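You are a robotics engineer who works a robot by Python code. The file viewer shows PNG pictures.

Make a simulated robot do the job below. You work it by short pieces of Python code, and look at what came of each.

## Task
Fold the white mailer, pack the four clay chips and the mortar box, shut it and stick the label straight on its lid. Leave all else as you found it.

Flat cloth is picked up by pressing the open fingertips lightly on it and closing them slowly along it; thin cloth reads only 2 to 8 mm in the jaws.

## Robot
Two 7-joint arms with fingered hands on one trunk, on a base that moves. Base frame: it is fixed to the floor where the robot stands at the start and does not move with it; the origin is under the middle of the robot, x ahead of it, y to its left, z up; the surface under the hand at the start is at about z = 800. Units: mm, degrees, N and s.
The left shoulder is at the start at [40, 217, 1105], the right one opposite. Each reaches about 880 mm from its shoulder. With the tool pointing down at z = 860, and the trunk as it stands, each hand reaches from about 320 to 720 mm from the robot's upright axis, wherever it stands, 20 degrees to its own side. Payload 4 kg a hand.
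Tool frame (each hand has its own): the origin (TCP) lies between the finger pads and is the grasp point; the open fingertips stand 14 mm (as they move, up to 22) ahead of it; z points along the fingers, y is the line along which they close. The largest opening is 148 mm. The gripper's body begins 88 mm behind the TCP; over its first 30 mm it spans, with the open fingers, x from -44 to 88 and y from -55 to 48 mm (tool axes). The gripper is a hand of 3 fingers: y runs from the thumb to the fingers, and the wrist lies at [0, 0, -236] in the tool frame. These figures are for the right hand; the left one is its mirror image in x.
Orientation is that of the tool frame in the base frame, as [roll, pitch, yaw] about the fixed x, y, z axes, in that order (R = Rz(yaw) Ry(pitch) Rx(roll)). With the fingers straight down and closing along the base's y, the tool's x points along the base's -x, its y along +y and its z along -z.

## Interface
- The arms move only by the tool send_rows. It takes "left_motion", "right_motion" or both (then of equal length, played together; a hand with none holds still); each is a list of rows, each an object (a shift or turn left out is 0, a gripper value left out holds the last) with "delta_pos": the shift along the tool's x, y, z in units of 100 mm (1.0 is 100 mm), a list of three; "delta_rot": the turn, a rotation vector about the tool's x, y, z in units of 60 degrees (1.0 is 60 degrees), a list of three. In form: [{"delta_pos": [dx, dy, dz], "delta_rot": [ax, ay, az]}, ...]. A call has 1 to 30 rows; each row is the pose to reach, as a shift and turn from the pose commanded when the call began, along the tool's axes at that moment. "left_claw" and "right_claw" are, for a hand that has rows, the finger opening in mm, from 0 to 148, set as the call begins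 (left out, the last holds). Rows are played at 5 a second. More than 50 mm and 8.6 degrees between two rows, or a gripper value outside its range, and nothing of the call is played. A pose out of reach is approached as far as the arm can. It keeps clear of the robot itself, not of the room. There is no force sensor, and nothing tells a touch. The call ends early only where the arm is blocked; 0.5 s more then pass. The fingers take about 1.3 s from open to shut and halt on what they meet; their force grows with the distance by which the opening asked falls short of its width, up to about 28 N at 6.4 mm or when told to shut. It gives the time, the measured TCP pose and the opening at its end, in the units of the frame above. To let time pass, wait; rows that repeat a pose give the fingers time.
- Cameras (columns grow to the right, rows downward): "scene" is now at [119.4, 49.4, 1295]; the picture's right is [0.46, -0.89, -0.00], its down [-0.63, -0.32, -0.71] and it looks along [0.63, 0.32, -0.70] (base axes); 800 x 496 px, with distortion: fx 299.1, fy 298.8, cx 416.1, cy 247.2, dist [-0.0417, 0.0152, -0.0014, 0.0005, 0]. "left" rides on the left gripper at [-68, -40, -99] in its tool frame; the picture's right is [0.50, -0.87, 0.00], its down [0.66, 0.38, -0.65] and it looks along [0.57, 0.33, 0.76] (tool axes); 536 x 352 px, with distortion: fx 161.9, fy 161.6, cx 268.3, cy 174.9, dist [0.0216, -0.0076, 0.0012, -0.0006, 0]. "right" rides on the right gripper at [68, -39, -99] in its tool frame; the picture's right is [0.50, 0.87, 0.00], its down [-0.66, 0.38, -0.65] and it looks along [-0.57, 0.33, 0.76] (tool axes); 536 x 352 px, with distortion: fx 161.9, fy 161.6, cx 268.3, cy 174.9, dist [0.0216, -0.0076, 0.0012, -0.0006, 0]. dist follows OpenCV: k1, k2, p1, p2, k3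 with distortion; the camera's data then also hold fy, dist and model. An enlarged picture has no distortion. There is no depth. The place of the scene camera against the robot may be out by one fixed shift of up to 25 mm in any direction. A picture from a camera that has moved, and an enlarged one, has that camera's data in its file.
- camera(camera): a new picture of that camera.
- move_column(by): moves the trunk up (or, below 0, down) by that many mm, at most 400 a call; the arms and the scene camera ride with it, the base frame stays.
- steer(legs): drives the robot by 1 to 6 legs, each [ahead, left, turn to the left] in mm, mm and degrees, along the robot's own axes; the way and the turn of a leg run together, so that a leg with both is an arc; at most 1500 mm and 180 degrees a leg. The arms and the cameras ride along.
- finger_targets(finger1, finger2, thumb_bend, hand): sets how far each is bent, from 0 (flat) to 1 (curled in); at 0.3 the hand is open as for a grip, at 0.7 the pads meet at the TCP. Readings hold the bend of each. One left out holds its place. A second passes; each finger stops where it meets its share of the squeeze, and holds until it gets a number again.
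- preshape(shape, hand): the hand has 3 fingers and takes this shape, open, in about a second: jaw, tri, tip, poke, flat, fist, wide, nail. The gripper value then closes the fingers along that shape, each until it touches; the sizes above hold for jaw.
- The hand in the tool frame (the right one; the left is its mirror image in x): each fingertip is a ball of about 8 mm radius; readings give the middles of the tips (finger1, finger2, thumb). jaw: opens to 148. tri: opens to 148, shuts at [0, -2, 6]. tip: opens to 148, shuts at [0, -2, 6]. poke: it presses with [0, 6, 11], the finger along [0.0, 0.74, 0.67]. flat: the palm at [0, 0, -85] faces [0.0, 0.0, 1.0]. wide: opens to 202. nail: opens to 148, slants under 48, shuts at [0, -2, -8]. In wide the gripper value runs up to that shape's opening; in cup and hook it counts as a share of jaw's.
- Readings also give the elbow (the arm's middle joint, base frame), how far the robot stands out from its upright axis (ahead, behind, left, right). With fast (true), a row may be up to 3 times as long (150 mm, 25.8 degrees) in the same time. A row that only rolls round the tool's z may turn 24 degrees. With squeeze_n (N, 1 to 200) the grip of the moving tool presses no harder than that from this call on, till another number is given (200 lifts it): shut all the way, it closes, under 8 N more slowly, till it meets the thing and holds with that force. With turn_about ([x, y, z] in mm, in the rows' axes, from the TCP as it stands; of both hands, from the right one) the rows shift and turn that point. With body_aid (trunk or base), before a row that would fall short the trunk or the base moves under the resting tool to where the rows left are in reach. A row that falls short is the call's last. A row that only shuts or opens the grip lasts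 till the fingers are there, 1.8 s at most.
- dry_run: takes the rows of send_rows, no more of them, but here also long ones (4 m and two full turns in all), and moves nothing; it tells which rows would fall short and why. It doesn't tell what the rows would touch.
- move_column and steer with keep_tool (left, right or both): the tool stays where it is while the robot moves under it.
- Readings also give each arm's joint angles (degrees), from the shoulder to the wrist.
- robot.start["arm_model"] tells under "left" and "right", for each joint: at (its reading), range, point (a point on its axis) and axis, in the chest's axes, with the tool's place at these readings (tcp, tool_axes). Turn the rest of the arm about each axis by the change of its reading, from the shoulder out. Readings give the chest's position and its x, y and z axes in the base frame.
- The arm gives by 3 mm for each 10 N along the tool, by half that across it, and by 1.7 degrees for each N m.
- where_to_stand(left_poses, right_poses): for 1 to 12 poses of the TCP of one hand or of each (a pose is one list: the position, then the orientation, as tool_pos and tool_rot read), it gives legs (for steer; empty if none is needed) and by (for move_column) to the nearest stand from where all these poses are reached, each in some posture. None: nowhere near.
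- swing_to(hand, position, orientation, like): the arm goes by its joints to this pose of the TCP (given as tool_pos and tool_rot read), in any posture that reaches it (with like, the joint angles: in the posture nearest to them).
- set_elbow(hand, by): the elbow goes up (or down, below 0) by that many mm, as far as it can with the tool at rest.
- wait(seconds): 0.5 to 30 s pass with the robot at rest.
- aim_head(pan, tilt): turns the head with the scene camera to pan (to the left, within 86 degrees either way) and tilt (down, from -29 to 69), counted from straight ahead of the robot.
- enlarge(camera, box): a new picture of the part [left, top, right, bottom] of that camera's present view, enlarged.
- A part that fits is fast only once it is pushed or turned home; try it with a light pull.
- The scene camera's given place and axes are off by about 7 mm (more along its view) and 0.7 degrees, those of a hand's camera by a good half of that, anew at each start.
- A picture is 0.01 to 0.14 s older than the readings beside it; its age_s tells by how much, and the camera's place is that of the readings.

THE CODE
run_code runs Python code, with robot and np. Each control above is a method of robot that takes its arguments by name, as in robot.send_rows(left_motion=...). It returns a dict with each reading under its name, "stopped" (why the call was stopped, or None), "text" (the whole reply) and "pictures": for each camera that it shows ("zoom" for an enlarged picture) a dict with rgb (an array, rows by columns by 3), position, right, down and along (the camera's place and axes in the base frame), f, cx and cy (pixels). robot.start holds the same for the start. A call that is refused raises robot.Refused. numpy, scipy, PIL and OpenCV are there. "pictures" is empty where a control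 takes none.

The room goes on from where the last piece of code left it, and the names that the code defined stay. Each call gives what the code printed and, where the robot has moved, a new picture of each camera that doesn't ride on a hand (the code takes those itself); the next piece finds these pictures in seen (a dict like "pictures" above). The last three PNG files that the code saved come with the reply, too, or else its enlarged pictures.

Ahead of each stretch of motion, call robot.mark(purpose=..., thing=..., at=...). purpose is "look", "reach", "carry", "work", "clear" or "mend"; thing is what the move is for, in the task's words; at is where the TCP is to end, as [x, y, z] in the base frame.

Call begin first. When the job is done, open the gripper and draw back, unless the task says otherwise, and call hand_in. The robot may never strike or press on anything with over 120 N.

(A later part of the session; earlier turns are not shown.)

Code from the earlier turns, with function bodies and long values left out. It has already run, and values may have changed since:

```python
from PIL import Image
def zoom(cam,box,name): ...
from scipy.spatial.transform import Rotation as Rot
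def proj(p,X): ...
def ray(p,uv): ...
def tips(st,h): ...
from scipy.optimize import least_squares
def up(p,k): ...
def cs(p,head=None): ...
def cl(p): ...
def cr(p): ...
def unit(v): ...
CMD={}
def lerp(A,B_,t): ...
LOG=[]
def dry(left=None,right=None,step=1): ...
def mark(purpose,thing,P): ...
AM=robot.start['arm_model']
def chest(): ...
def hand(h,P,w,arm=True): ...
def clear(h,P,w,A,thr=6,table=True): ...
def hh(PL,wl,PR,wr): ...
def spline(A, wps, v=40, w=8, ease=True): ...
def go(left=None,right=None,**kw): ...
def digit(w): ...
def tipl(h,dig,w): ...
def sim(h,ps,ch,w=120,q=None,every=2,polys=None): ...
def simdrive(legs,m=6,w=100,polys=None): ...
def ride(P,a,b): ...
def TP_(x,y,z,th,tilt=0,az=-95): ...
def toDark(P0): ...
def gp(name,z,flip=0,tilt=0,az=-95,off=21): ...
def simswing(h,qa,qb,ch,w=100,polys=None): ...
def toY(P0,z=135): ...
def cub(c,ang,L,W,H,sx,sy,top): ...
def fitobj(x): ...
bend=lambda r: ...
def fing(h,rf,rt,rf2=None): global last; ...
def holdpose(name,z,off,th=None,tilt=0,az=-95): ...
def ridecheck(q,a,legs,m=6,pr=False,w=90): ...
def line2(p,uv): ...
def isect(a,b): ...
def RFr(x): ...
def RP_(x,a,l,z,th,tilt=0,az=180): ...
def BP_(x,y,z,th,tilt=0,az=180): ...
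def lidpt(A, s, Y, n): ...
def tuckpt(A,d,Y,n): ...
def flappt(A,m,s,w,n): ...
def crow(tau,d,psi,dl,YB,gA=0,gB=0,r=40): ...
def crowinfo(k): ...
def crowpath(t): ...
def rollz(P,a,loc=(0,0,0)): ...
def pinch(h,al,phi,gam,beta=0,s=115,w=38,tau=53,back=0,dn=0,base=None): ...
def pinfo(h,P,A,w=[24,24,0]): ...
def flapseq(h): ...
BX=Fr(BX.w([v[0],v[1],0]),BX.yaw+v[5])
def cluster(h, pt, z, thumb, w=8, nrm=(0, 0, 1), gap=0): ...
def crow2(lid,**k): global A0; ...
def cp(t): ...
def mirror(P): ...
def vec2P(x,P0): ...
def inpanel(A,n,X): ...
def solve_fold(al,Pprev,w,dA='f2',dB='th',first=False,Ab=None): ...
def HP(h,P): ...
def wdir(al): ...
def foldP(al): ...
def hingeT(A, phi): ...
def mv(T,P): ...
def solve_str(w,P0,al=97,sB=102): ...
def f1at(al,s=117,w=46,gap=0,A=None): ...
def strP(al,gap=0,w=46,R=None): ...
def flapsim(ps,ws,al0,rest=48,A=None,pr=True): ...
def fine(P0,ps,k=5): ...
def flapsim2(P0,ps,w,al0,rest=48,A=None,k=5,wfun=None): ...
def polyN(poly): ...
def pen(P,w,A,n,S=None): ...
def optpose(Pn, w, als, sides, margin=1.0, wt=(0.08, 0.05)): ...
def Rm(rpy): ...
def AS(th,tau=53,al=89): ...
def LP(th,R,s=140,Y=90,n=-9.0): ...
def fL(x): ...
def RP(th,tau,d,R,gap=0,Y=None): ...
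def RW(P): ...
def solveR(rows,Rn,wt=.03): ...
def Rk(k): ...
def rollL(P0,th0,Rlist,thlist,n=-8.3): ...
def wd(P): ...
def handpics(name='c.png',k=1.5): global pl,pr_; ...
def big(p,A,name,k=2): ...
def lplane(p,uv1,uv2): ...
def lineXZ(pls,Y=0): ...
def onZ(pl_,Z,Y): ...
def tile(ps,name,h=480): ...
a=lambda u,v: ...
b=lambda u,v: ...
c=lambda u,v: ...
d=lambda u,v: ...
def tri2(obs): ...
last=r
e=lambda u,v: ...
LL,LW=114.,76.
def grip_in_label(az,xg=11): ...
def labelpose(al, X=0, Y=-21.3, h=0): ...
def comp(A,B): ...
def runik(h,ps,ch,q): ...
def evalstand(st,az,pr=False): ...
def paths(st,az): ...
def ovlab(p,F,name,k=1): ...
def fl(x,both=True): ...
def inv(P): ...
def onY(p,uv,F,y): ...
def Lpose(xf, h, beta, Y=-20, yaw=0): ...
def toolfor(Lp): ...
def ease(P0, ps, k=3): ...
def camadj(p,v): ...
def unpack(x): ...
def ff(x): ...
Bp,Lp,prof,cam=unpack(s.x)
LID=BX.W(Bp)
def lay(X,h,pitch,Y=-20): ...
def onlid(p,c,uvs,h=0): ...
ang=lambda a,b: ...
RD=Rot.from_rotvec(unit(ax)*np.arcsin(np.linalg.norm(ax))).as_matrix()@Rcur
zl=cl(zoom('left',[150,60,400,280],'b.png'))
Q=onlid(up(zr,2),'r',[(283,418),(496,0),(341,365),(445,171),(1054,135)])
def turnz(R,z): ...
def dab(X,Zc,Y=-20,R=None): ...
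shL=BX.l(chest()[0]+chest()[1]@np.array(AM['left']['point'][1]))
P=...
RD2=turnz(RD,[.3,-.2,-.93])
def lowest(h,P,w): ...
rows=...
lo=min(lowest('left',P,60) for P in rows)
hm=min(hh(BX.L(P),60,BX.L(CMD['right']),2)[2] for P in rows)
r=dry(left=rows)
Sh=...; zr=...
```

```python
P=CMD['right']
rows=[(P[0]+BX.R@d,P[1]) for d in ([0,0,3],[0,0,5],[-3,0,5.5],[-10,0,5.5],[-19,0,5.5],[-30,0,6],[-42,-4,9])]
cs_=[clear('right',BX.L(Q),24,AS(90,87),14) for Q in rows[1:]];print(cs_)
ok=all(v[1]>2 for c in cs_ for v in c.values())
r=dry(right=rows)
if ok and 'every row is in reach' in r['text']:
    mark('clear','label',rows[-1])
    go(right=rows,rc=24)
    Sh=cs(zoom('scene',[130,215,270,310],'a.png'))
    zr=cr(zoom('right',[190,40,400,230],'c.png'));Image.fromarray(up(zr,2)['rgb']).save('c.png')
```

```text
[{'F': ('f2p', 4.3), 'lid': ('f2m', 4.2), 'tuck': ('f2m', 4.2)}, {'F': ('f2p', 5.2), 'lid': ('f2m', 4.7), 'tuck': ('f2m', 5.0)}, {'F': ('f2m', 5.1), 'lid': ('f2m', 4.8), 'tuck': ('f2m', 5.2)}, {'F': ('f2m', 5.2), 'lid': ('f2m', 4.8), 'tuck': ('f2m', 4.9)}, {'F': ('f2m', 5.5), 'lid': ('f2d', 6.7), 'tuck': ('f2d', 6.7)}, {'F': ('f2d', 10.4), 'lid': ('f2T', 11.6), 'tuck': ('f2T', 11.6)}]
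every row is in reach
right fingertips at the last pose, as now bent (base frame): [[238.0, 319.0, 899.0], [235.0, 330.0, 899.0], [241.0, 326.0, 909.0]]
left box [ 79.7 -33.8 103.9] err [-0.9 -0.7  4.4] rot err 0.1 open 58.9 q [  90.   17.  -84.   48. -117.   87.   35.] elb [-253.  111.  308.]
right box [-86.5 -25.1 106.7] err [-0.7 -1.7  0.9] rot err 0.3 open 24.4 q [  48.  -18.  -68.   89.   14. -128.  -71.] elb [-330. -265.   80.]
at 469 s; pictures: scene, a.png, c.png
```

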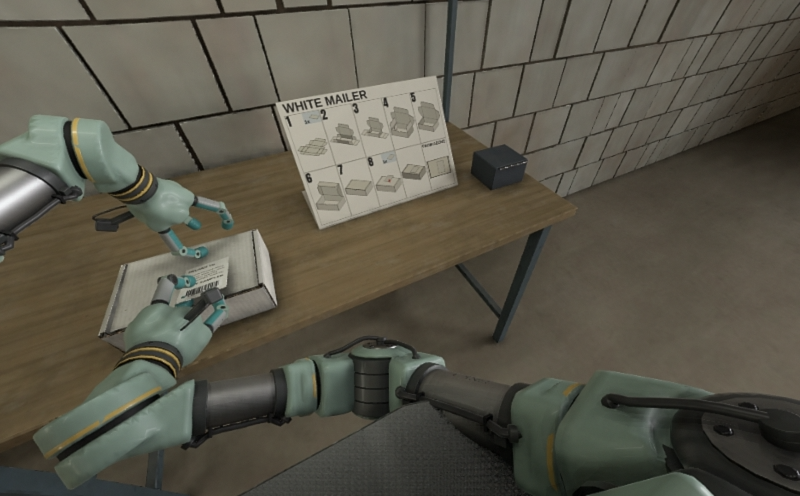

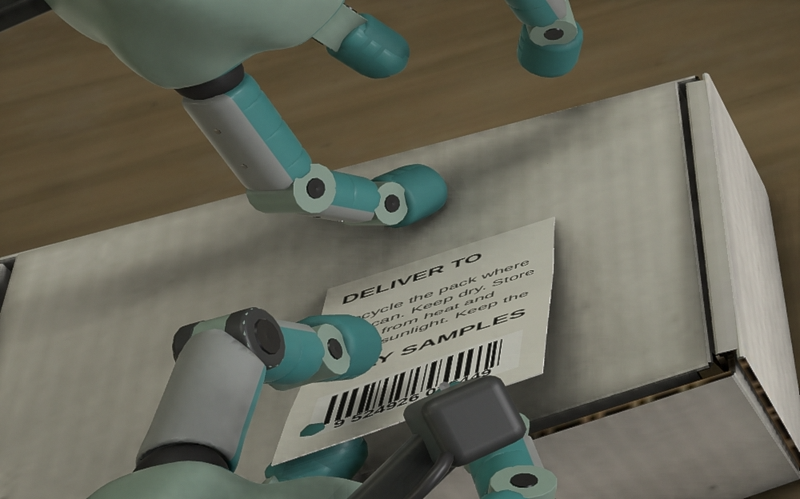

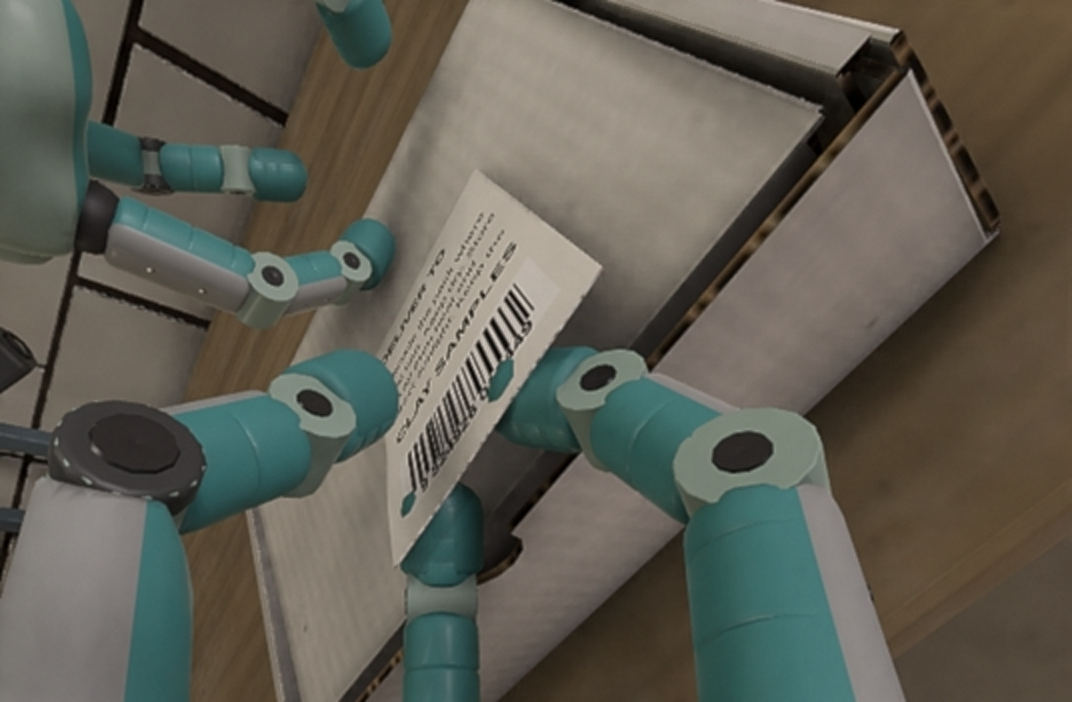

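```python
print(last['right_fingertips'],last['right_bend'],last['left_fingertips'])
print(LOG[-1][-600:])
Q=onlid(Sh,'s',[(677,80),(712,365),(328,290),(554,217)]);print(Q.round(1))
Sh3=cs(zoom('scene',[165,250,245,315],'a.png'))
zl=cl(zoom('left',[100,60,330,290],'b.png'));Image.fromarray(up(zl,2.4)['rgb']).save('b.png')
zr3=cr(zoom('right',[235,80,345,200],'c.png'));Image.fromarray(up(zr3,2.5)['rgb']).save('c.png')
```

```text
[[19.0, 9.7, 6.2], [-17.0, 10.5, 5.3], [0.7, -19.9, 5.9]] [0.63, 0.64, 0.64] [[-32.4, 19.0, 6.5], [32.6, 19.6, 5.6], [0.3, -37.6, 6.1]]

right_opening: 24.4
right_shape: wide
right_bend: [0.63, 0.64, 0.64]
right_fingertips: [[19.0, 9.7, 6.2], [-17.0, 10.5, 5.3], [0.7, -19.9, 5.9]]
right_joint angles: [47.6, -17.6, -68.5, 89.1, 14.4, -128.5, -70.9]
right_elbow: [92.7, 11.3, 878.3]
right joints allow a turn about the tool's z of: [0.0, -160.0]
trunk travel left (down, up): [-270.0, 236.0]
robot x, y, heading: [-211.0, -41.2, 24.5]
stands out: [779.0, 276.0, 366.0, 285.0]
chest position: [-209.9, -37.8, 1099.9]
chest axes: [[0.9098, 0.4149, -0.0042], [-0.4149, 0.9098, -0.0011], [0.0034, 0.0027, 1.0]]
head pan, tilt: [-28.1, 45.1]
[[  87.3 -115. ]
 [ -77.9 -115.2]
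 [  17.5    8.8]
 [  22.9  -66.7]]
at 469 s; pictures: a.png, b.png, c.png
```

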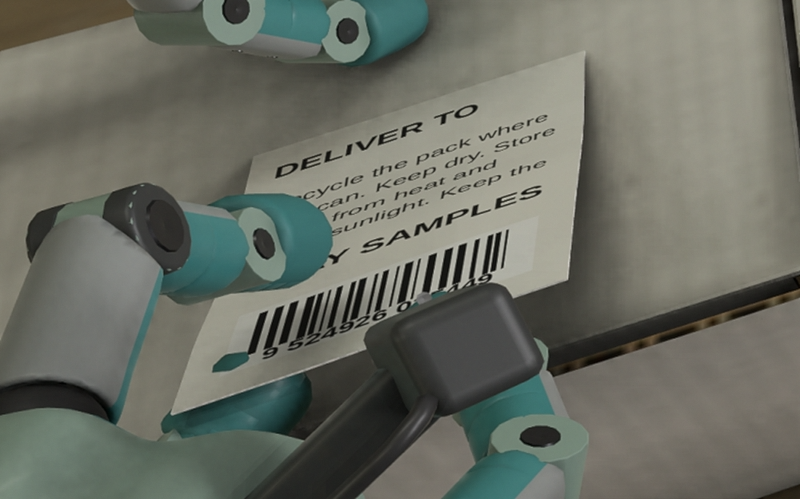

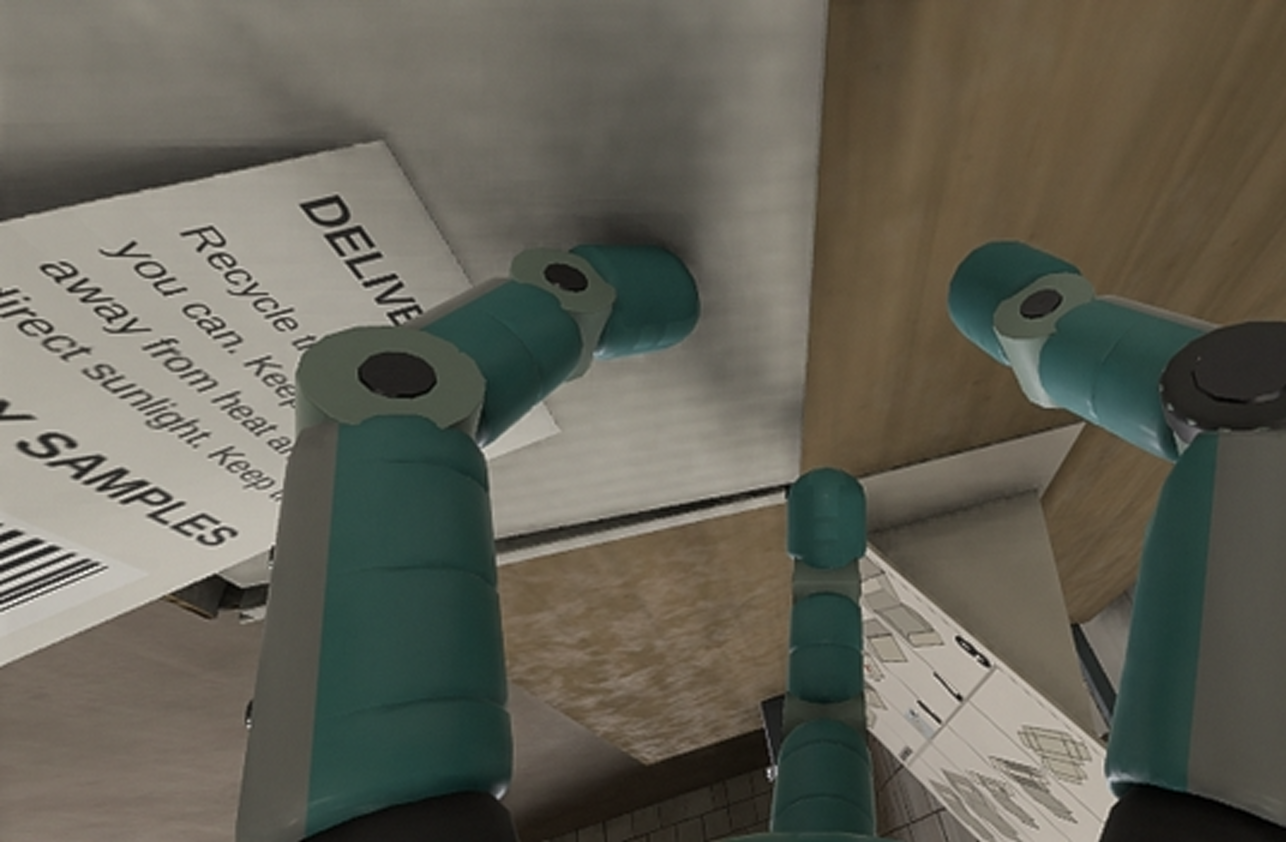

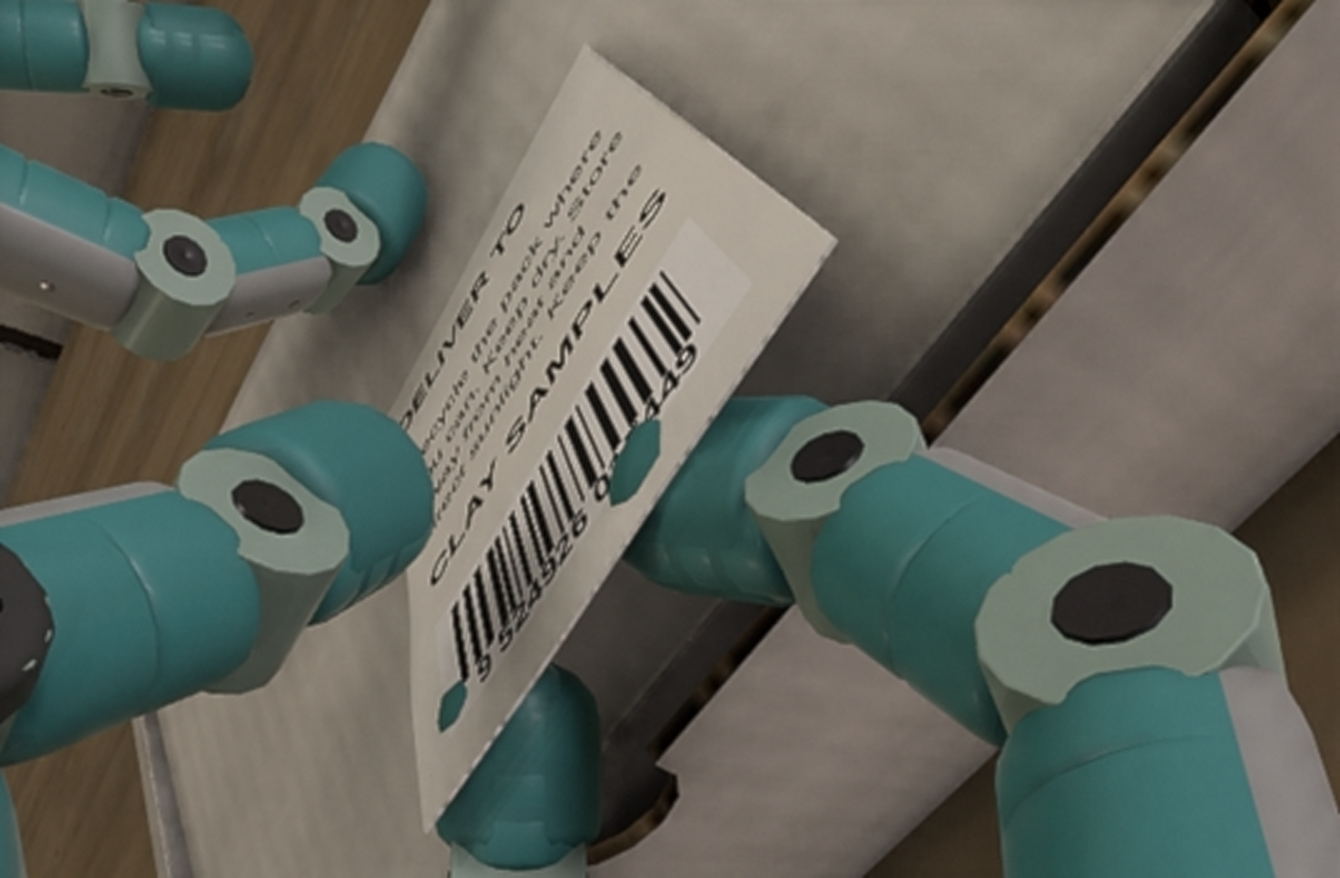

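```python
import re
for t in LOG:
    m=re.search(r'^t: ([\d.]+)',t,re.M)
    for h in ('left','right'):
        o=re.search(h+r'_opening: ([-\d.]+)',t);f=re.search(h+r'_fingertips: (.*)',t)
        if o and float(o.group(1))<7.2: print(m.group(1),h,o.group(1),f.group(1))
ZR3=up(zr3,2.5);ZL3=up(zl,2.4)
obs=[('r',ZR3,(0,-1),(838,241)),('r',ZR3,(0,1),(427,834)),('r',ZR3,(1,-1),(586,44)),('s',Sh3,(0,-1),(568,280)),('s',Sh3,(0,1),(172,413)),('s',Sh3,(1,-1),(585,51)),('s',Sh3,(1,1),(254,155)),('l',ZL3,(1,1),(384,141)),('l',ZL3,(1,-1),(561,432))]
L0=comp(LID,(np.array([-90,-28,30.]),Rm([0,15,4])))
def fq(x):
    F=vec2P(x[:6],L0);o=[]
    for c,p,(a_,b_),uv in obs:
        q=camadj(p,cam[c]+np.r_[{'r':[0,0,0],'s':x[7:10],'l':x[10:13]}[c],0,0,0]);X=F[0]+F[1]@[a_*x[6],b_*LW/2,0];o+=list((proj(q,X)[0]-uv)*np.linalg.norm(X-q['position'])/q['f'])
    return np.r_[o,x[7:]/6]
s=least_squares(fq,np.r_[np.zeros(6),114,np.zeros(6)]);Lnow=vec2P(s.x[:6],L0);print(s.fun[:18].round(1),s.x[6:].round(1))
Lr=comp(inv(LID),Lnow);print('label in lid',Lr[0].round(1),Rot.from_matrix(Lr[1]).as_euler('xyz',degrees=True).round(1),'back',(Lr[0]+Lr[1]@[s.x[6],0,0]).round(1))
print('tips in label',[(Lnow[1].T@(np.array(t)-Lnow[0])).round(1) for t in tips(last,'right')])
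print('left tips in lid',[(LID[1].T@(np.array(t)-LID[0])).round(1) for t in tips(last,'left')])
```

```text
45.3 right 0.0 [[5.8, 3.8, 6.0], [-4.3, 3.6, 6.8], [-0.1, -5.6, 5.6]]
46.8 right 0.0 [[5.4, 3.7, 6.1], [-4.3, 3.6, 6.8], [0.0, -4.2, 6.3]]
48.5 right 0.0 [[5.4, 3.7, 6.1], [-4.3, 3.6, 6.8], [0.0, -4.2, 6.3]]
50.5 right 0.0 [[5.4, 3.7, 6.1], [-4.3, 3.6, 6.8], [0.0, -4.2, 6.3]]
52.6 right 0.0 [[3.8, 4.6, 5.0], [-4.3, 3.6, 6.8], [0.0, -4.2, 6.3]]
55.2 right 0.0 [[3.8, 4.6, 5.0], [-4.3, 3.6, 6.8], [0.0, -4.2, 6.3]]
57.5 right 0.0 [[3.8, 4.6, 5.0], [-4.3, 3.6, 6.8], [0.0, -4.2, 6.3]]
59.2 right 0.0 [[5.4, 3.7, 6.6], [-4.3, 3.6, 6.8], [0.0, -4.2, 6.3]]
63.0 right 0.0 [[5.4, 3.7, 6.6], [-4.3, 3.6, 6.8], [0.1, -4.2, 4.8]]
64.5 right 0.0 [[5.4, 3.7, 6.6], [-4.3, 3.6, 6.8], [0.1, -4.2, 4.8]]
65.7 right 0.0 [[5.4, 3.7, 6.6], [-4.3, 3.6, 6.8], [0.1, -4.2, 4.8]]
69.5 right 0.0 [[5.4, 3.7, 6.6], [-4.3, 3.6, 6.8], [0.1, -4.2, 4.8]]
72.6 right 0.0 [[5.4, 3.7, 6.6], [-4.3, 3.6, 6.8], [0.1, -4.2, 4.8]]
74.7 right 0.0 [[5.4, 3.7, 6.6], [-4.3, 3.6, 6.8], [0.1, -4.2, 4.8]]
77.0 right 0.0 [[5.4, 3.7, 6.6], [-4.3, 3.6, 6.8], [0.6, -4.7, 6.8]]
78.8 right 0.0 [[5.4, 3.7, 6.6], [-5.4, 5.3, 5.9], [0.4, -4.3, 4.3]]
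81.7 right 0.0 [[5.4, 3.7, 6.6], [-5.6, 3.1, 5.8], [0.4, -4.3, 4.3]]
84.0 right 0.0 [[5.4, 3.7, 6.6], [-4.6, 4.5, 6.3], [0.4, -4.3, 4.3]]
85.5 right 0.0 [[5.4, 3.7, 6.6], [-4.6, 4.5, 6.3], [0.4, -4.3, 4.3]]
87.6 right 0.0 [[4.9, 5.2, 6.3], [-4.6, 4.5, 6.3], [0.4, -4.3, 4.3]]
89.7 right 0.0 [[4.4, 4.2, 5.7], [-4.6, 4.5, 6.3], [0.4, -4.3, 4.3]]
91.8 right 0.0 [[5.0, 5.2, 5.6], [-4.6, 4.5, 6.3], [-0.3, -3.1, 5.2]]
94.7 right 0.0 [[5.0, 5.2, 5.6], [-4.6, 4.5, 6.3], [-0.3, -3.1, 5.2]]
96.6 right 0.0 [[5.0, 5.2, 5.6], [-4.6, 4.5, 6.3], [-0.3, -3.1, 5.2]]
97.9 right 0.0 [[5.0, 5.2, 5.6], [-4.6, 4.5, 6.3], [-0.3, -3.1, 5.2]]
99.7 right 0.0 [[5.7, 3.8, 5.6], [-4.6, 4.5, 6.3], [0.5, -3.0, 4.9]]
105.3 right 0.0 [[5.2, 4.4, 5.9], [-4.6, 4.5, 6.3], [0.4, -2.7, 5.0]]
107.1 right 0.0 [[5.2, 4.4, 5.9], [-5.5, 5.3, 7.2], [0.4, -2.7, 5.0]]
108.2 right 0.0 [[5.2, 4.4, 5.9], [-4.9, 4.6, 5.8], [0.4, -2.7, 5.0]]
122.3 right 0.0 [[5.2, 4.4, 5.9], [-4.9, 4.6, 5.8], [0.4, -3.1, 4.9]]
125.5 right 0.0 [[5.2, 4.4, 5.9], [-4.9, 4.6, 5.8], [0.1, -3.4, 4.9]]
450.4 right 0.4 [[6.0, 3.7, 4.4], [-6.5, 5.0, 5.0], [-0.4, -7.5, 5.9]]
452.1 right 0.8 [[6.0, 3.7, 4.4], [-6.5, 5.0, 5.0], [-0.4, -7.5, 5.9]]
458.3 right 0.8 [[6.0, 3.7, 4.4], [-6.5, 5.0, 5.0], [-0.4, -7.3, 6.7]]
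460.5 right 0.8 [[6.0, 3.7, 4.4], [-6.5, 5.0, 5.0], [-0.4, -7.3, 6.7]]
463.1 right 0.8 [[6.0, 3.7, 4.4], [-6.5, 5.0, 5.0], [-0.4, -7.3, 6.7]]
465.3 right 0.8 [[6.0, 3.7, 4.4], [-6.5, 5.0, 5.0], [-0.4, -7.3, 6.7]]
466.9 right 0.8 [[6.0, 3.7, 4.4], [-6.5, 5.0, 5.0], [-0.4, -7.3, 6.7]]
[-0.   0.  -0.2  0.1  0.3 -0.1  0.2 -0.4  0.1  0.3  0.1  0.1 -0.4 -0.1  0.4 -0.3 -0.4  0.3] [114.9  -1.4  -0.    1.6   0.7   4.9  -2.5]
label in lid [-90.4 -34.8  31.4] [ 0.4 15.4  3.5] back [ 20.2 -28.1   0.9]
tips in label [array([ 8. , -9.6, -5. ]), array([12.3, 26.1, -6.2]), array([12.3,  8.6, 24.3])]
left tips in lid [array([ 52. , -20.7,  12.5]), array([ 82.9, -73.3,  34.8]), array([114.3, -15.7,  31.7])]
at 469 s; pictures: none, as the robot has not moved
```

```python
rowsL=[dab(53,86),dab(53,93),dab(53,99)]
mark('mend','label',lay(-50,28,22.5))
go(left=rowsL+[rowsL[-1]]*3,right=[CMD['right']]*6,rc=0)
print(last['right_fingertips'])
Sh3=cs(zoom('scene',[165,250,245,315],'a.png'))
zl=cl(zoom('left',[100,60,330,290],'b.png'));Image.fromarray(up(zl,2.4)['rgb']).save('b.png')
zr3=cr(zoom('right',[235,80,345,200],'c.png'));Image.fromarray(up(zr3,2.5)['rgb']).save('c.png')
Sh=cs(robot.enlarge(camera='scene',box=[90,205,290,345])['pictures']['zoom'])
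```

```text
left box [ 80.5 -34.6 120.5] err [ 0.  -1.4  2.3] rot err 0.1 open 58.9 q [  92.   17.  -85.   48. -116.   89.   35.] elb [-253.  112.  315.]
right box [-86.2 -24.9 106.5] err [-0.4 -1.5  0.7] rot err 0.4 open 4.2 q [  48.  -18.  -68.   89.   14. -129.  -71.] elb [-330. -265.   80.]
[[7.9, 6.0, 3.1], [-4.9, 6.0, 4.5], [-0.7, -4.9, 4.6]]
at 471 s; pictures: scene, a.png, b.png, c.png
```

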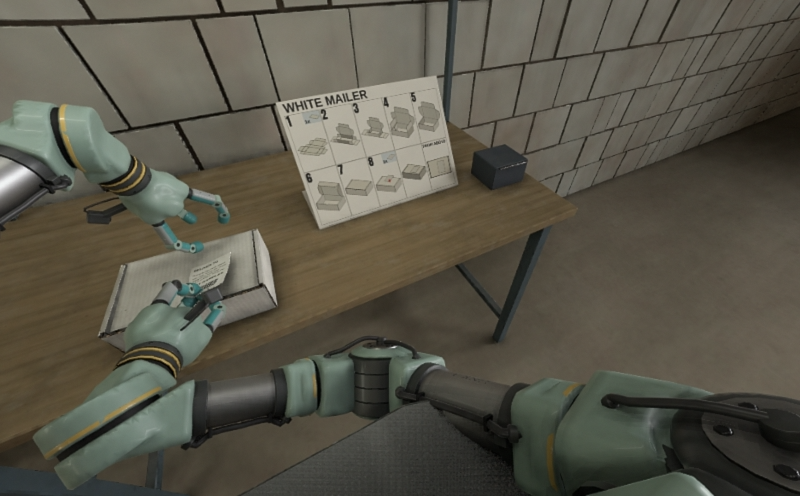

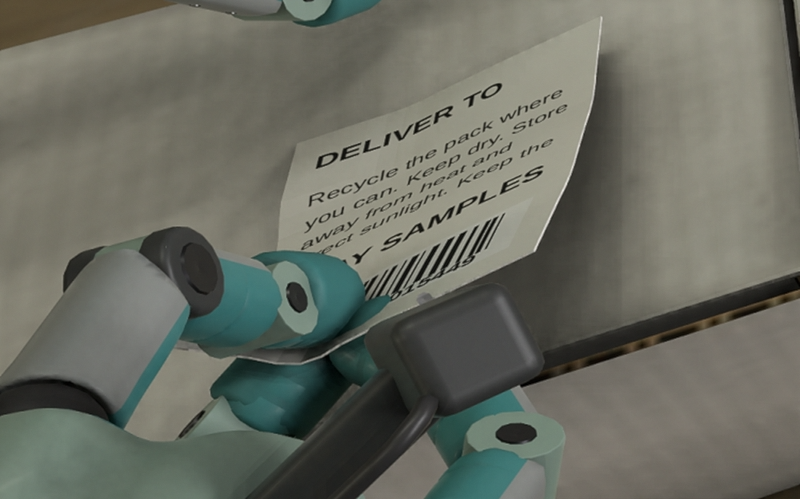

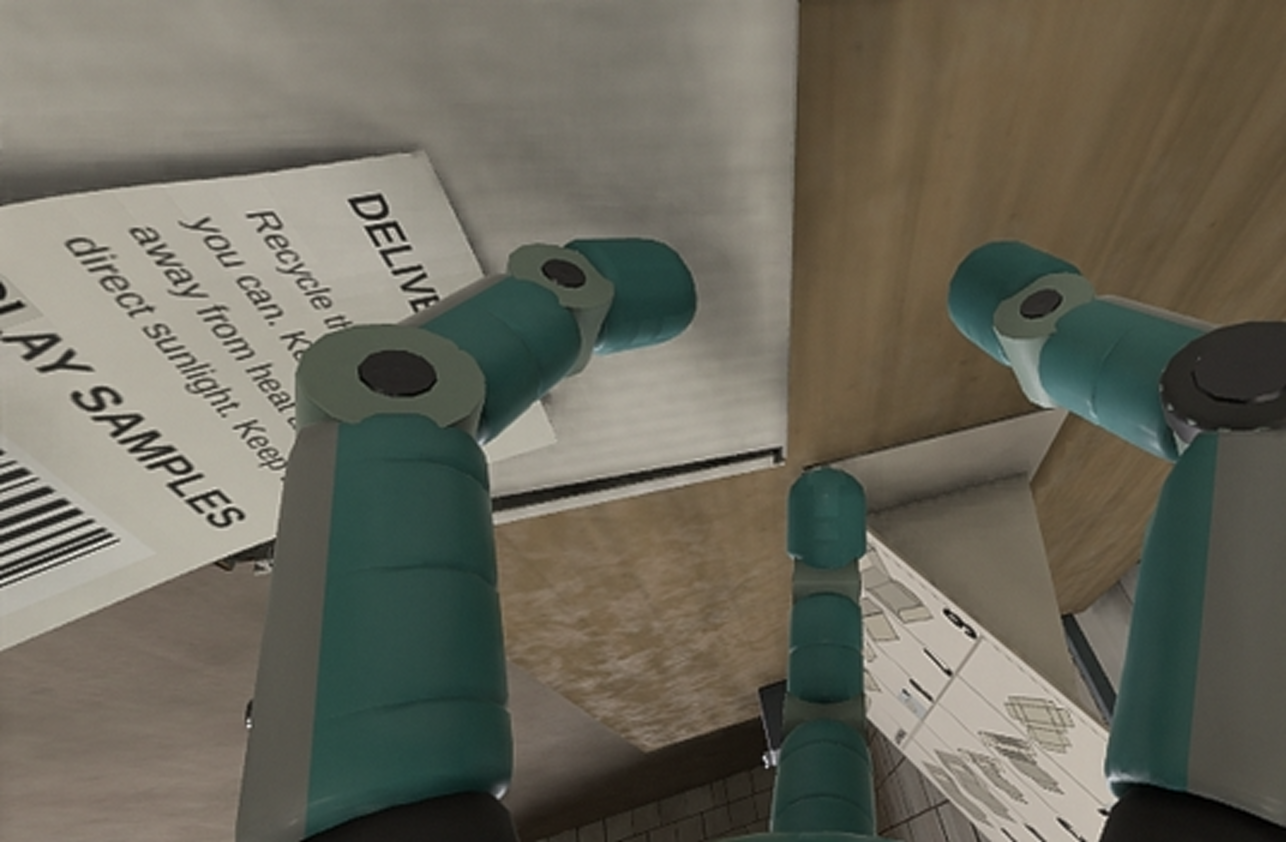

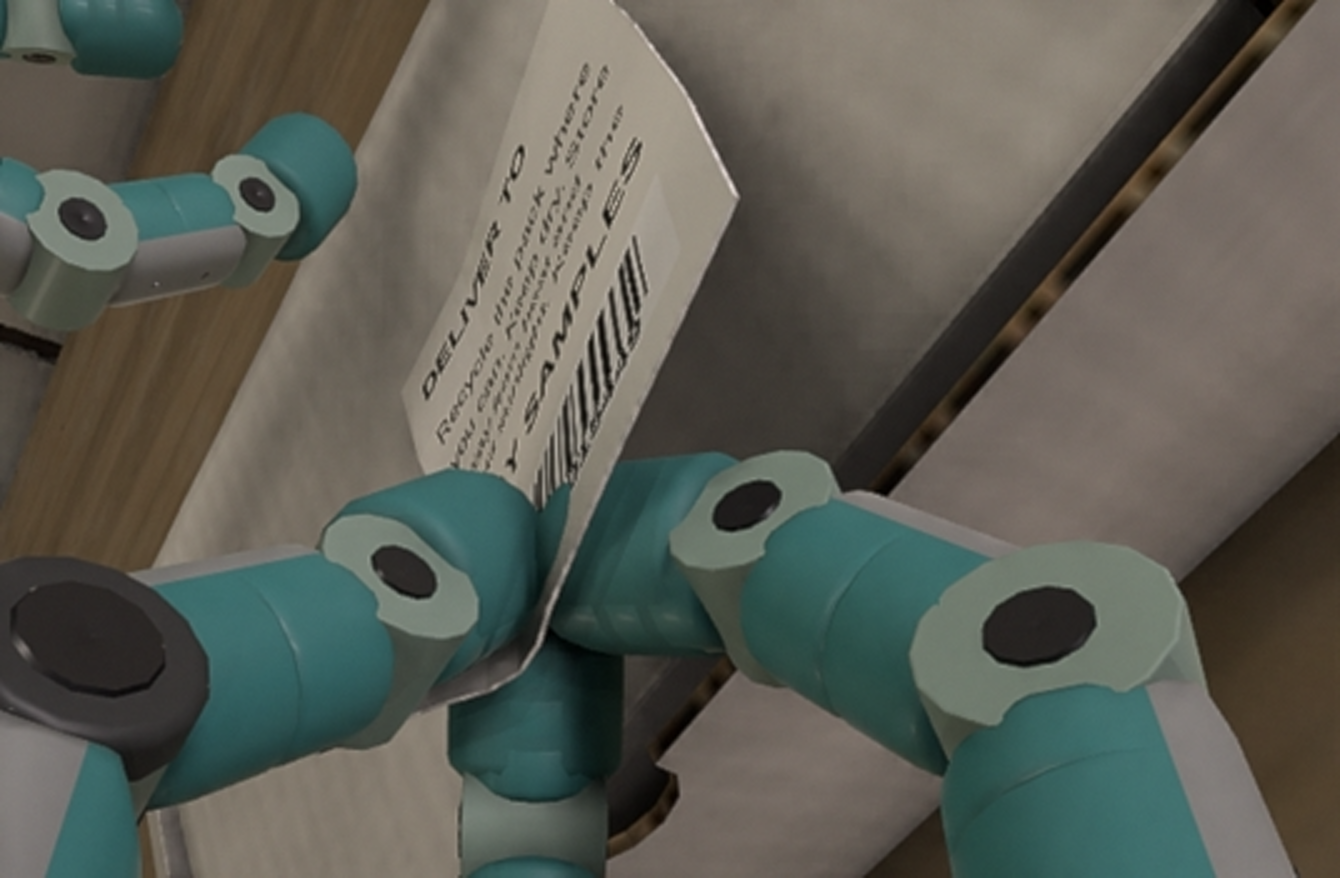

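```python
ZR3=up(zr3,2.5);ZL3=up(zl,2.4)
zr4=cr(zoom('right',[200,30,400,230],'c.png'));Image.fromarray(up(zr4,2.4)['rgb']).save('c.png');Image.fromarray(Sh['rgb']).save('a.png')
camx={'r':cam['r'],'s':cam['s']+np.r_[s.x[7:10],0,0,0],'l':cam['l']+np.r_[s.x[10:13],0,0,0]}
def triL(obs):
    X,res=tri2([(camadj(p,camx[c]),uv) for c,p,uv in obs]);return LID[1].T@(X-LID[0]),res
for k,o in {'BL':[('s',Sh3,(296,142)),('l',ZL3,(425,151)),('r',ZR3,(401,393))],'BR':[('s',Sh3,(602,17)),('l',ZL3,(556,442))],'FR':[('s',Sh3,(535,251)),('r',ZR3,(739,195))]}.items(): print(k,*triL(o))
print('right tips in lid',[(LID[1].T@(np.array(t)-LID[0])).round(1) for t in tips(last,'right')])
```

```text
BL [18.87  1.07  0.19] [0.4 0.  0.3]
BR [ 20.76 -74.07  11.29] [0.3 0.3]
FR [-92.31 -72.07  46.36] [0. 0.]
right tips in lid [array([-84. , -32.4,  28.3]), array([-81.7, -19.8,  27.2]), array([-78.3, -23.8,  37.7])]
at 471 s; pictures: c.png, a.png
```

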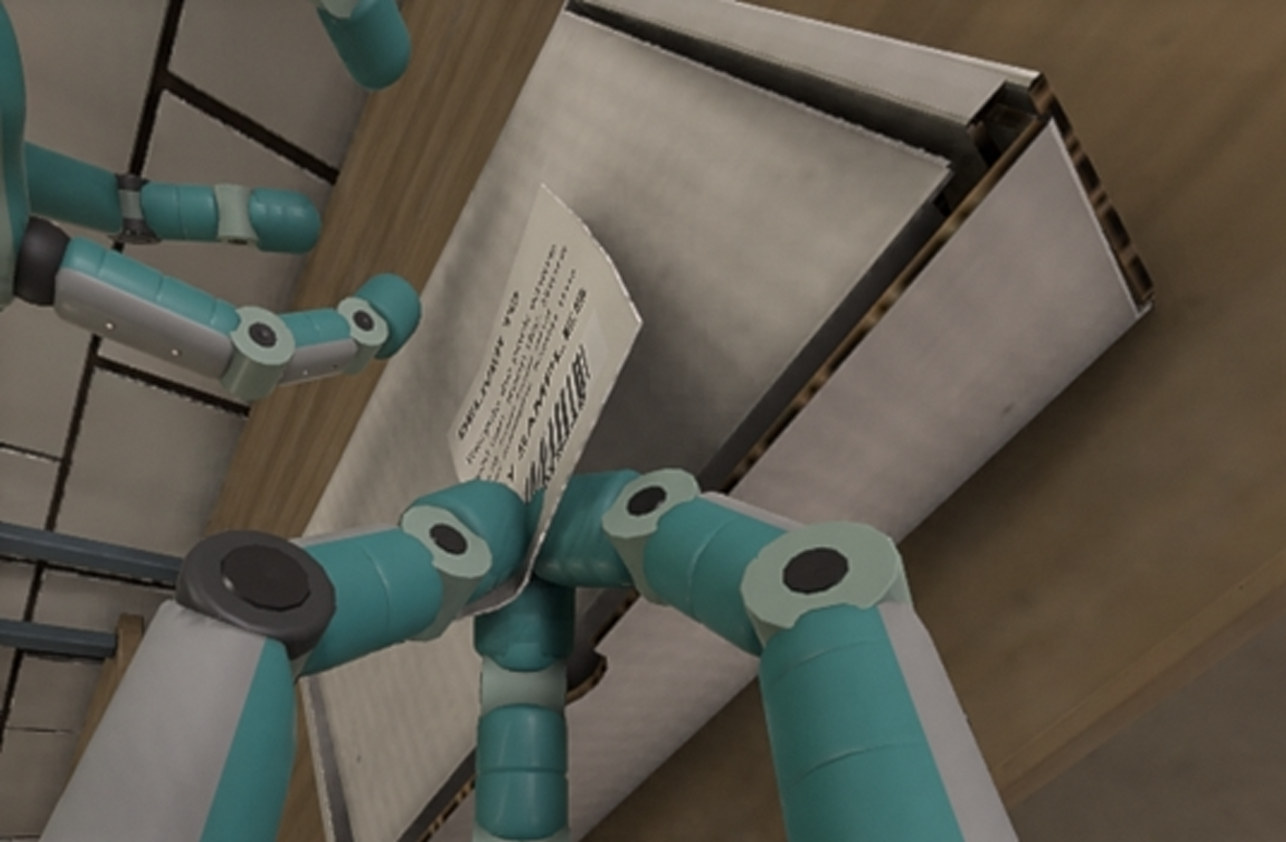

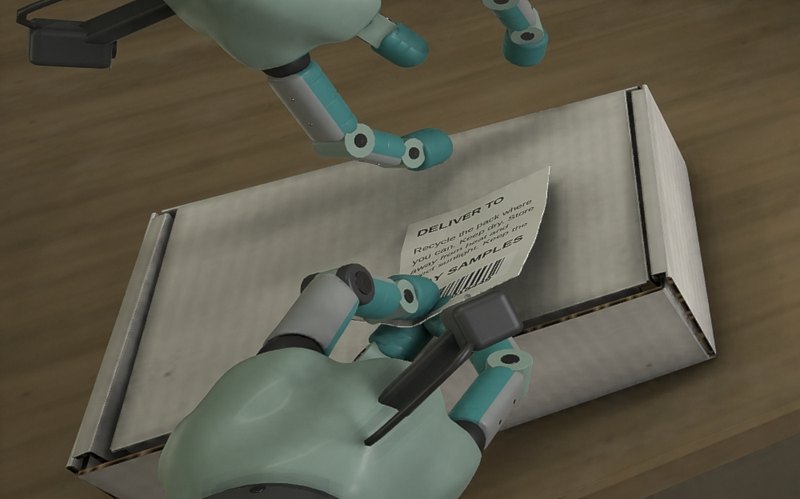

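```python
def inlid_move(P,d,yaw=0,about=(0,0,0)):
    Q=comp(inv(LID),P);R=Rm([0,0,yaw]);c=np.array(about,float);return comp(LID,(c+R@(Q[0]-c)+d,R@Q[1]))
P=CMD['right'];Pt=inlid_move(P,[42,16.5,-4],1.0,(20,-36.5,0))
rows=[lerp(P,Pt,t) for t in (.1,.3,.55,.78,.93,1)]
cs_=[clear('right',BX.L(Q),2,AS(90,87),14) for Q in rows];hm=min(hh(BX.L(CMD['left']),60,BX.L(Q),2)[2] for Q in rows);print(cs_[-1],hm)
ok=all(v[1]>3 for c in cs_ for v in c.values()) and hm>15
r=dry(right=rows)
if ok and 'every row is in reach' in r['text']:
    go(right=rows)
    Sh3=cs(zoom('scene',[160,232,240,297],'a.png'))
    zl=cl(zoom('left',[130,60,360,290],'b.png'));Image.fromarray(up(zl,2.4)['rgb']).save('b.png')
    zr4=cr(zoom('right',[200,30,400,230],'c.png'));Image.fromarray(up(zr4,2.4)['rgb']).save('c.png')
```

```text
{'F': ('f2p', 8.6), 'lid': ('f2m', 8.8), 'tuck': ('f2m', 8.8)} 41.6
every row is in reach
right fingertips at the last pose, as now bent (base frame): [[270.0, 345.0, 895.0], [268.0, 358.0, 894.0], [272.0, 355.0, 904.0]]
left box [ 80.5 -34.5 120.4] err [-0.1 -1.4  2.2] rot err 0.1 open 58.9 q [  92.   17.  -85.   48. -116.   89.   35.] elb [-253.  112.  315.]
right box [-45.6  -9.1 101.9] err [-1.3 -0.9  0.1] rot err 0.4 open 2.9 q [  54.  -18.  -70.   79.   15. -119.  -71.] elb [-312. -264.  106.]
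at 473 s; pictures: scene, a.png, b.png, c.png
```

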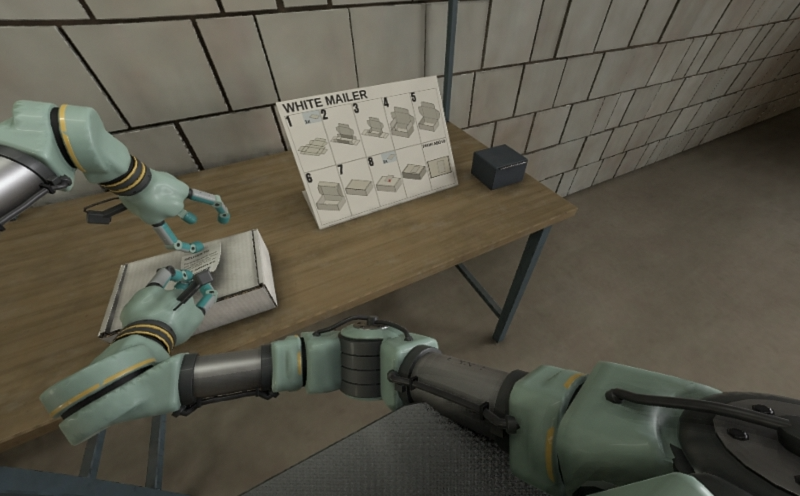

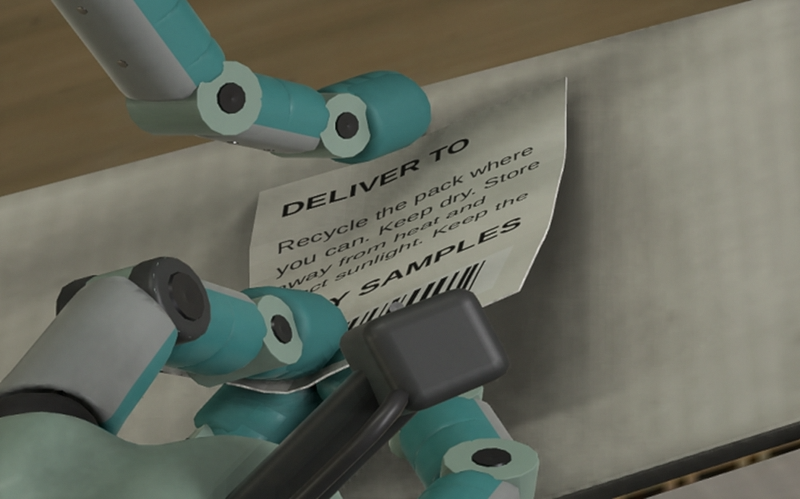

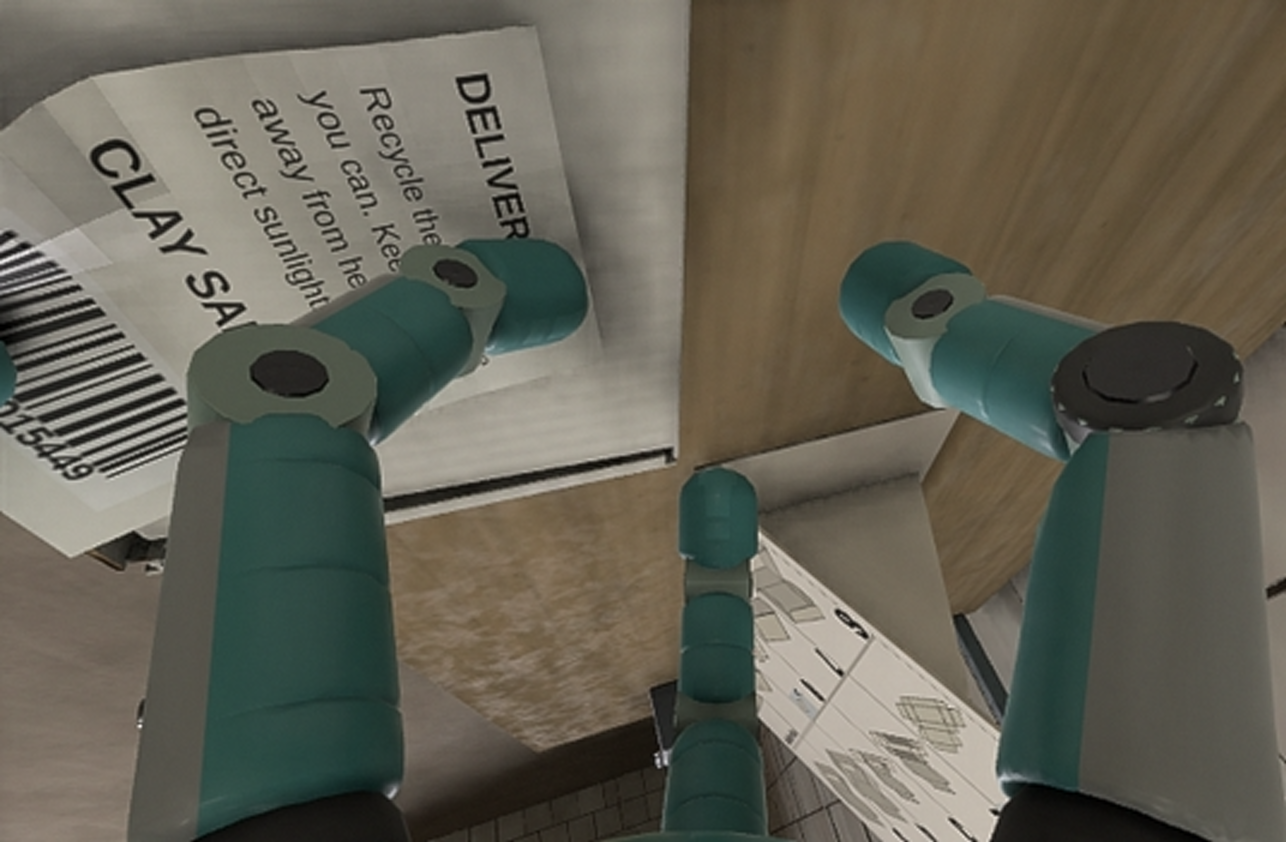

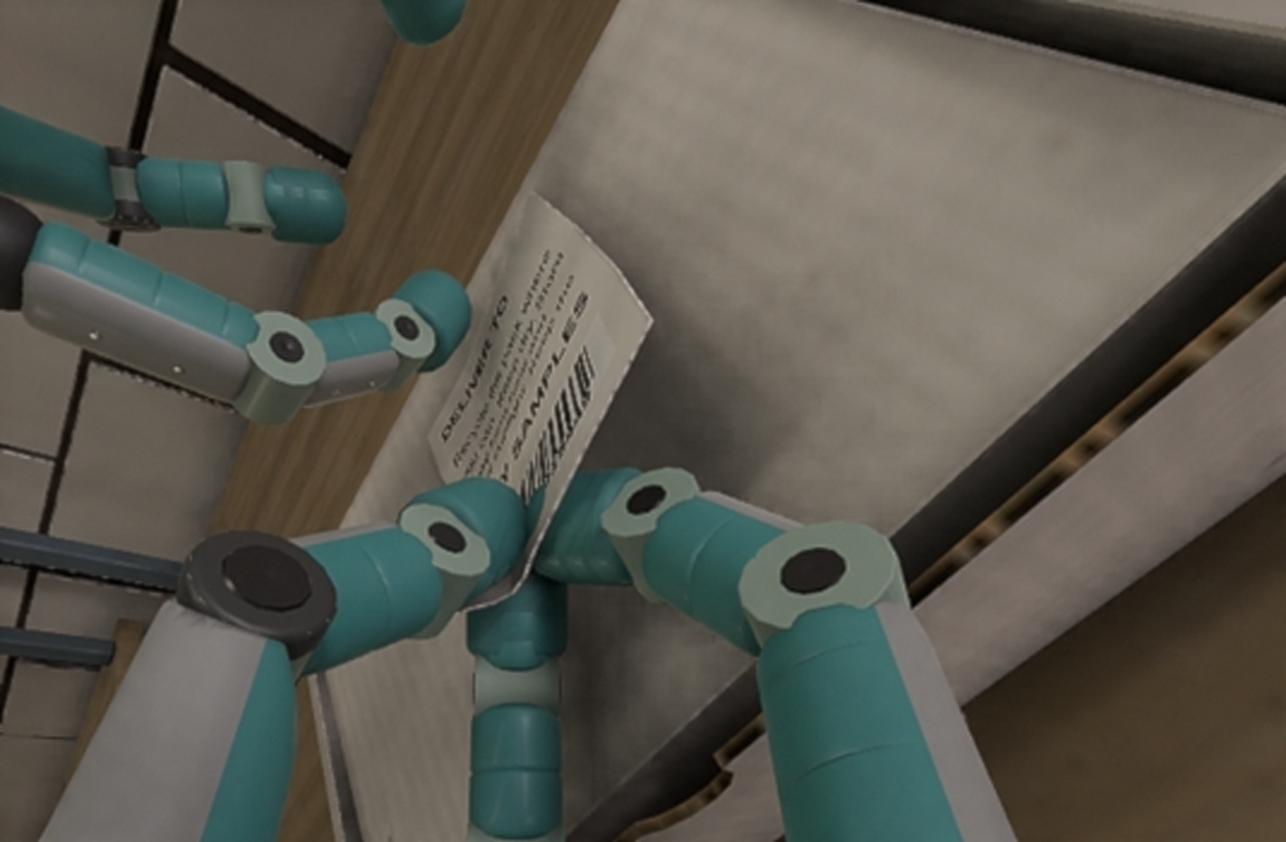

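```python
ZR4=up(zr4,2.4);ZL3=up(zl,2.4)
for k,o in {'BL':[('s',Sh3,(259,192)),('l',ZL3,(536,26)),('r',ZR4,(428,436))],'BR':[('s',Sh3,(566,77)),('l',ZL3,(605,365)),('r',ZR4,(533,192))],'FR':[('s',Sh3,(520,290)),('l',ZL3,(71,556)),('r',ZR4,(653,319))],
  'D':[('s',Sh3,(284,204)),('l',ZL3,(487,74)),('r',ZR4,(441,432))]}.items(): print(k,*triL(o))
def onlid(p,c,uvs,h=0):
    q=camadj(p,camx[c]);o=LID[1].T@(q['position']-LID[0]);v=ray(q,uvs)@LID[1];return (o+v*((h-o[2])/v[:,2])[:,None])[:,:2]
print('lid back edge l',onlid(ZL3,'l',[(691,0),(679,440)]).round(1).tolist(),'s',onlid(Sh3,'s',[(0,197),(748,0)]).round(1).tolist(),'r',onlid(ZR4,'r',[(345,520),(620,0)]).round(1).tolist())
print('label left edge l',onlid(ZL3,'l',[(536,26),(400,42),(300,54)]).round(1).tolist(),'back edge',onlid(ZL3,'l',[(536,26),(556,130),(575,228)]).round(1).tolist())
```

```text
BL [59.95 20.5   0.98] [0.8 0.  0.8]
BR [ 64.22 -55.17   8.4 ] [0.6 0.7 1.2]
FR [-44.85 -56.88  36.3 ] [0.3 0.5 0.5]
D [50.67 13.62  2.52] [0.9 0.3 0.7]
lid back edge l [[87.0, 23.8], [87.6, -108.6]] s [[87.2, 80.7], [88.5, -99.4]] r [[85.9, 79.2], [89.0, -101.3]]
label left edge l [[60.0, 20.2], [38.1, 18.2], [22.9, 16.8]] back edge [[60.0, 20.2], [60.9, 2.3], [61.9, -19.7]]
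at 473 s; pictures: none, as the robot has not moved
```

```python
P=CMD['right'];Pt=inlid_move(P,[2,-2,0],-1.4,(62,-17.5,0))
rowsR=[lerp(P,Pt,.6),Pt]
rowsL=[dab(52,97),dab(51,93),dab(50,88),dab(50,84),dab(50,80),dab(50,80)]
lo=min(lowest('left',P,60) for P in rowsL);hm=min(hh(BX.L(Q),60,BX.L(Pt),2)[2] for Q in rowsL);print(lo,hm)
if lo>6 and hm>15:
    mark('work','label, pressed onto the lid',rowsL[-1])
    go(left=rowsL,right=rowsR)
    print('left tips in lid',[(LID[1].T@(np.array(t)-LID[0])).round(1) for t in tips(last,'left')])
    Sh3=cs(zoom('scene',[160,232,240,297],'a.png'))
    zl=cl(zoom('left',[130,60,360,290],'b.png'));Image.fromarray(up(zl,2.4)['rgb']).save('b.png')
    zr4=cr(zoom('right',[200,30,400,230],'c.png'));Image.fromarray(up(zr4,2.4)['rgb']).save('c.png')
```

```text
8.682664365300909 30.0
left box [ 76.3 -34.4 102.6] err [-1.2 -1.3  3.4] rot err 0.1 open 58.9 q [  90.   18.  -85.   50. -117.   87.   36.] elb [-255.  119.  306.]
right box [-43.2  -8.1 102.5] err [-1.3 -0.5  0.7] rot err 0.3 open 3.4 q [  54.  -19.  -69.   77.   15. -118.  -70.] elb [-313. -257.  111.]
left tips in lid [array([ 48.9, -20.7,  12.8]), array([ 79.5, -73.9,  33.5]), array([110.9, -16.3,  30.4])]
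at 475 s; pictures: scene, a.png, b.png, c.png
```

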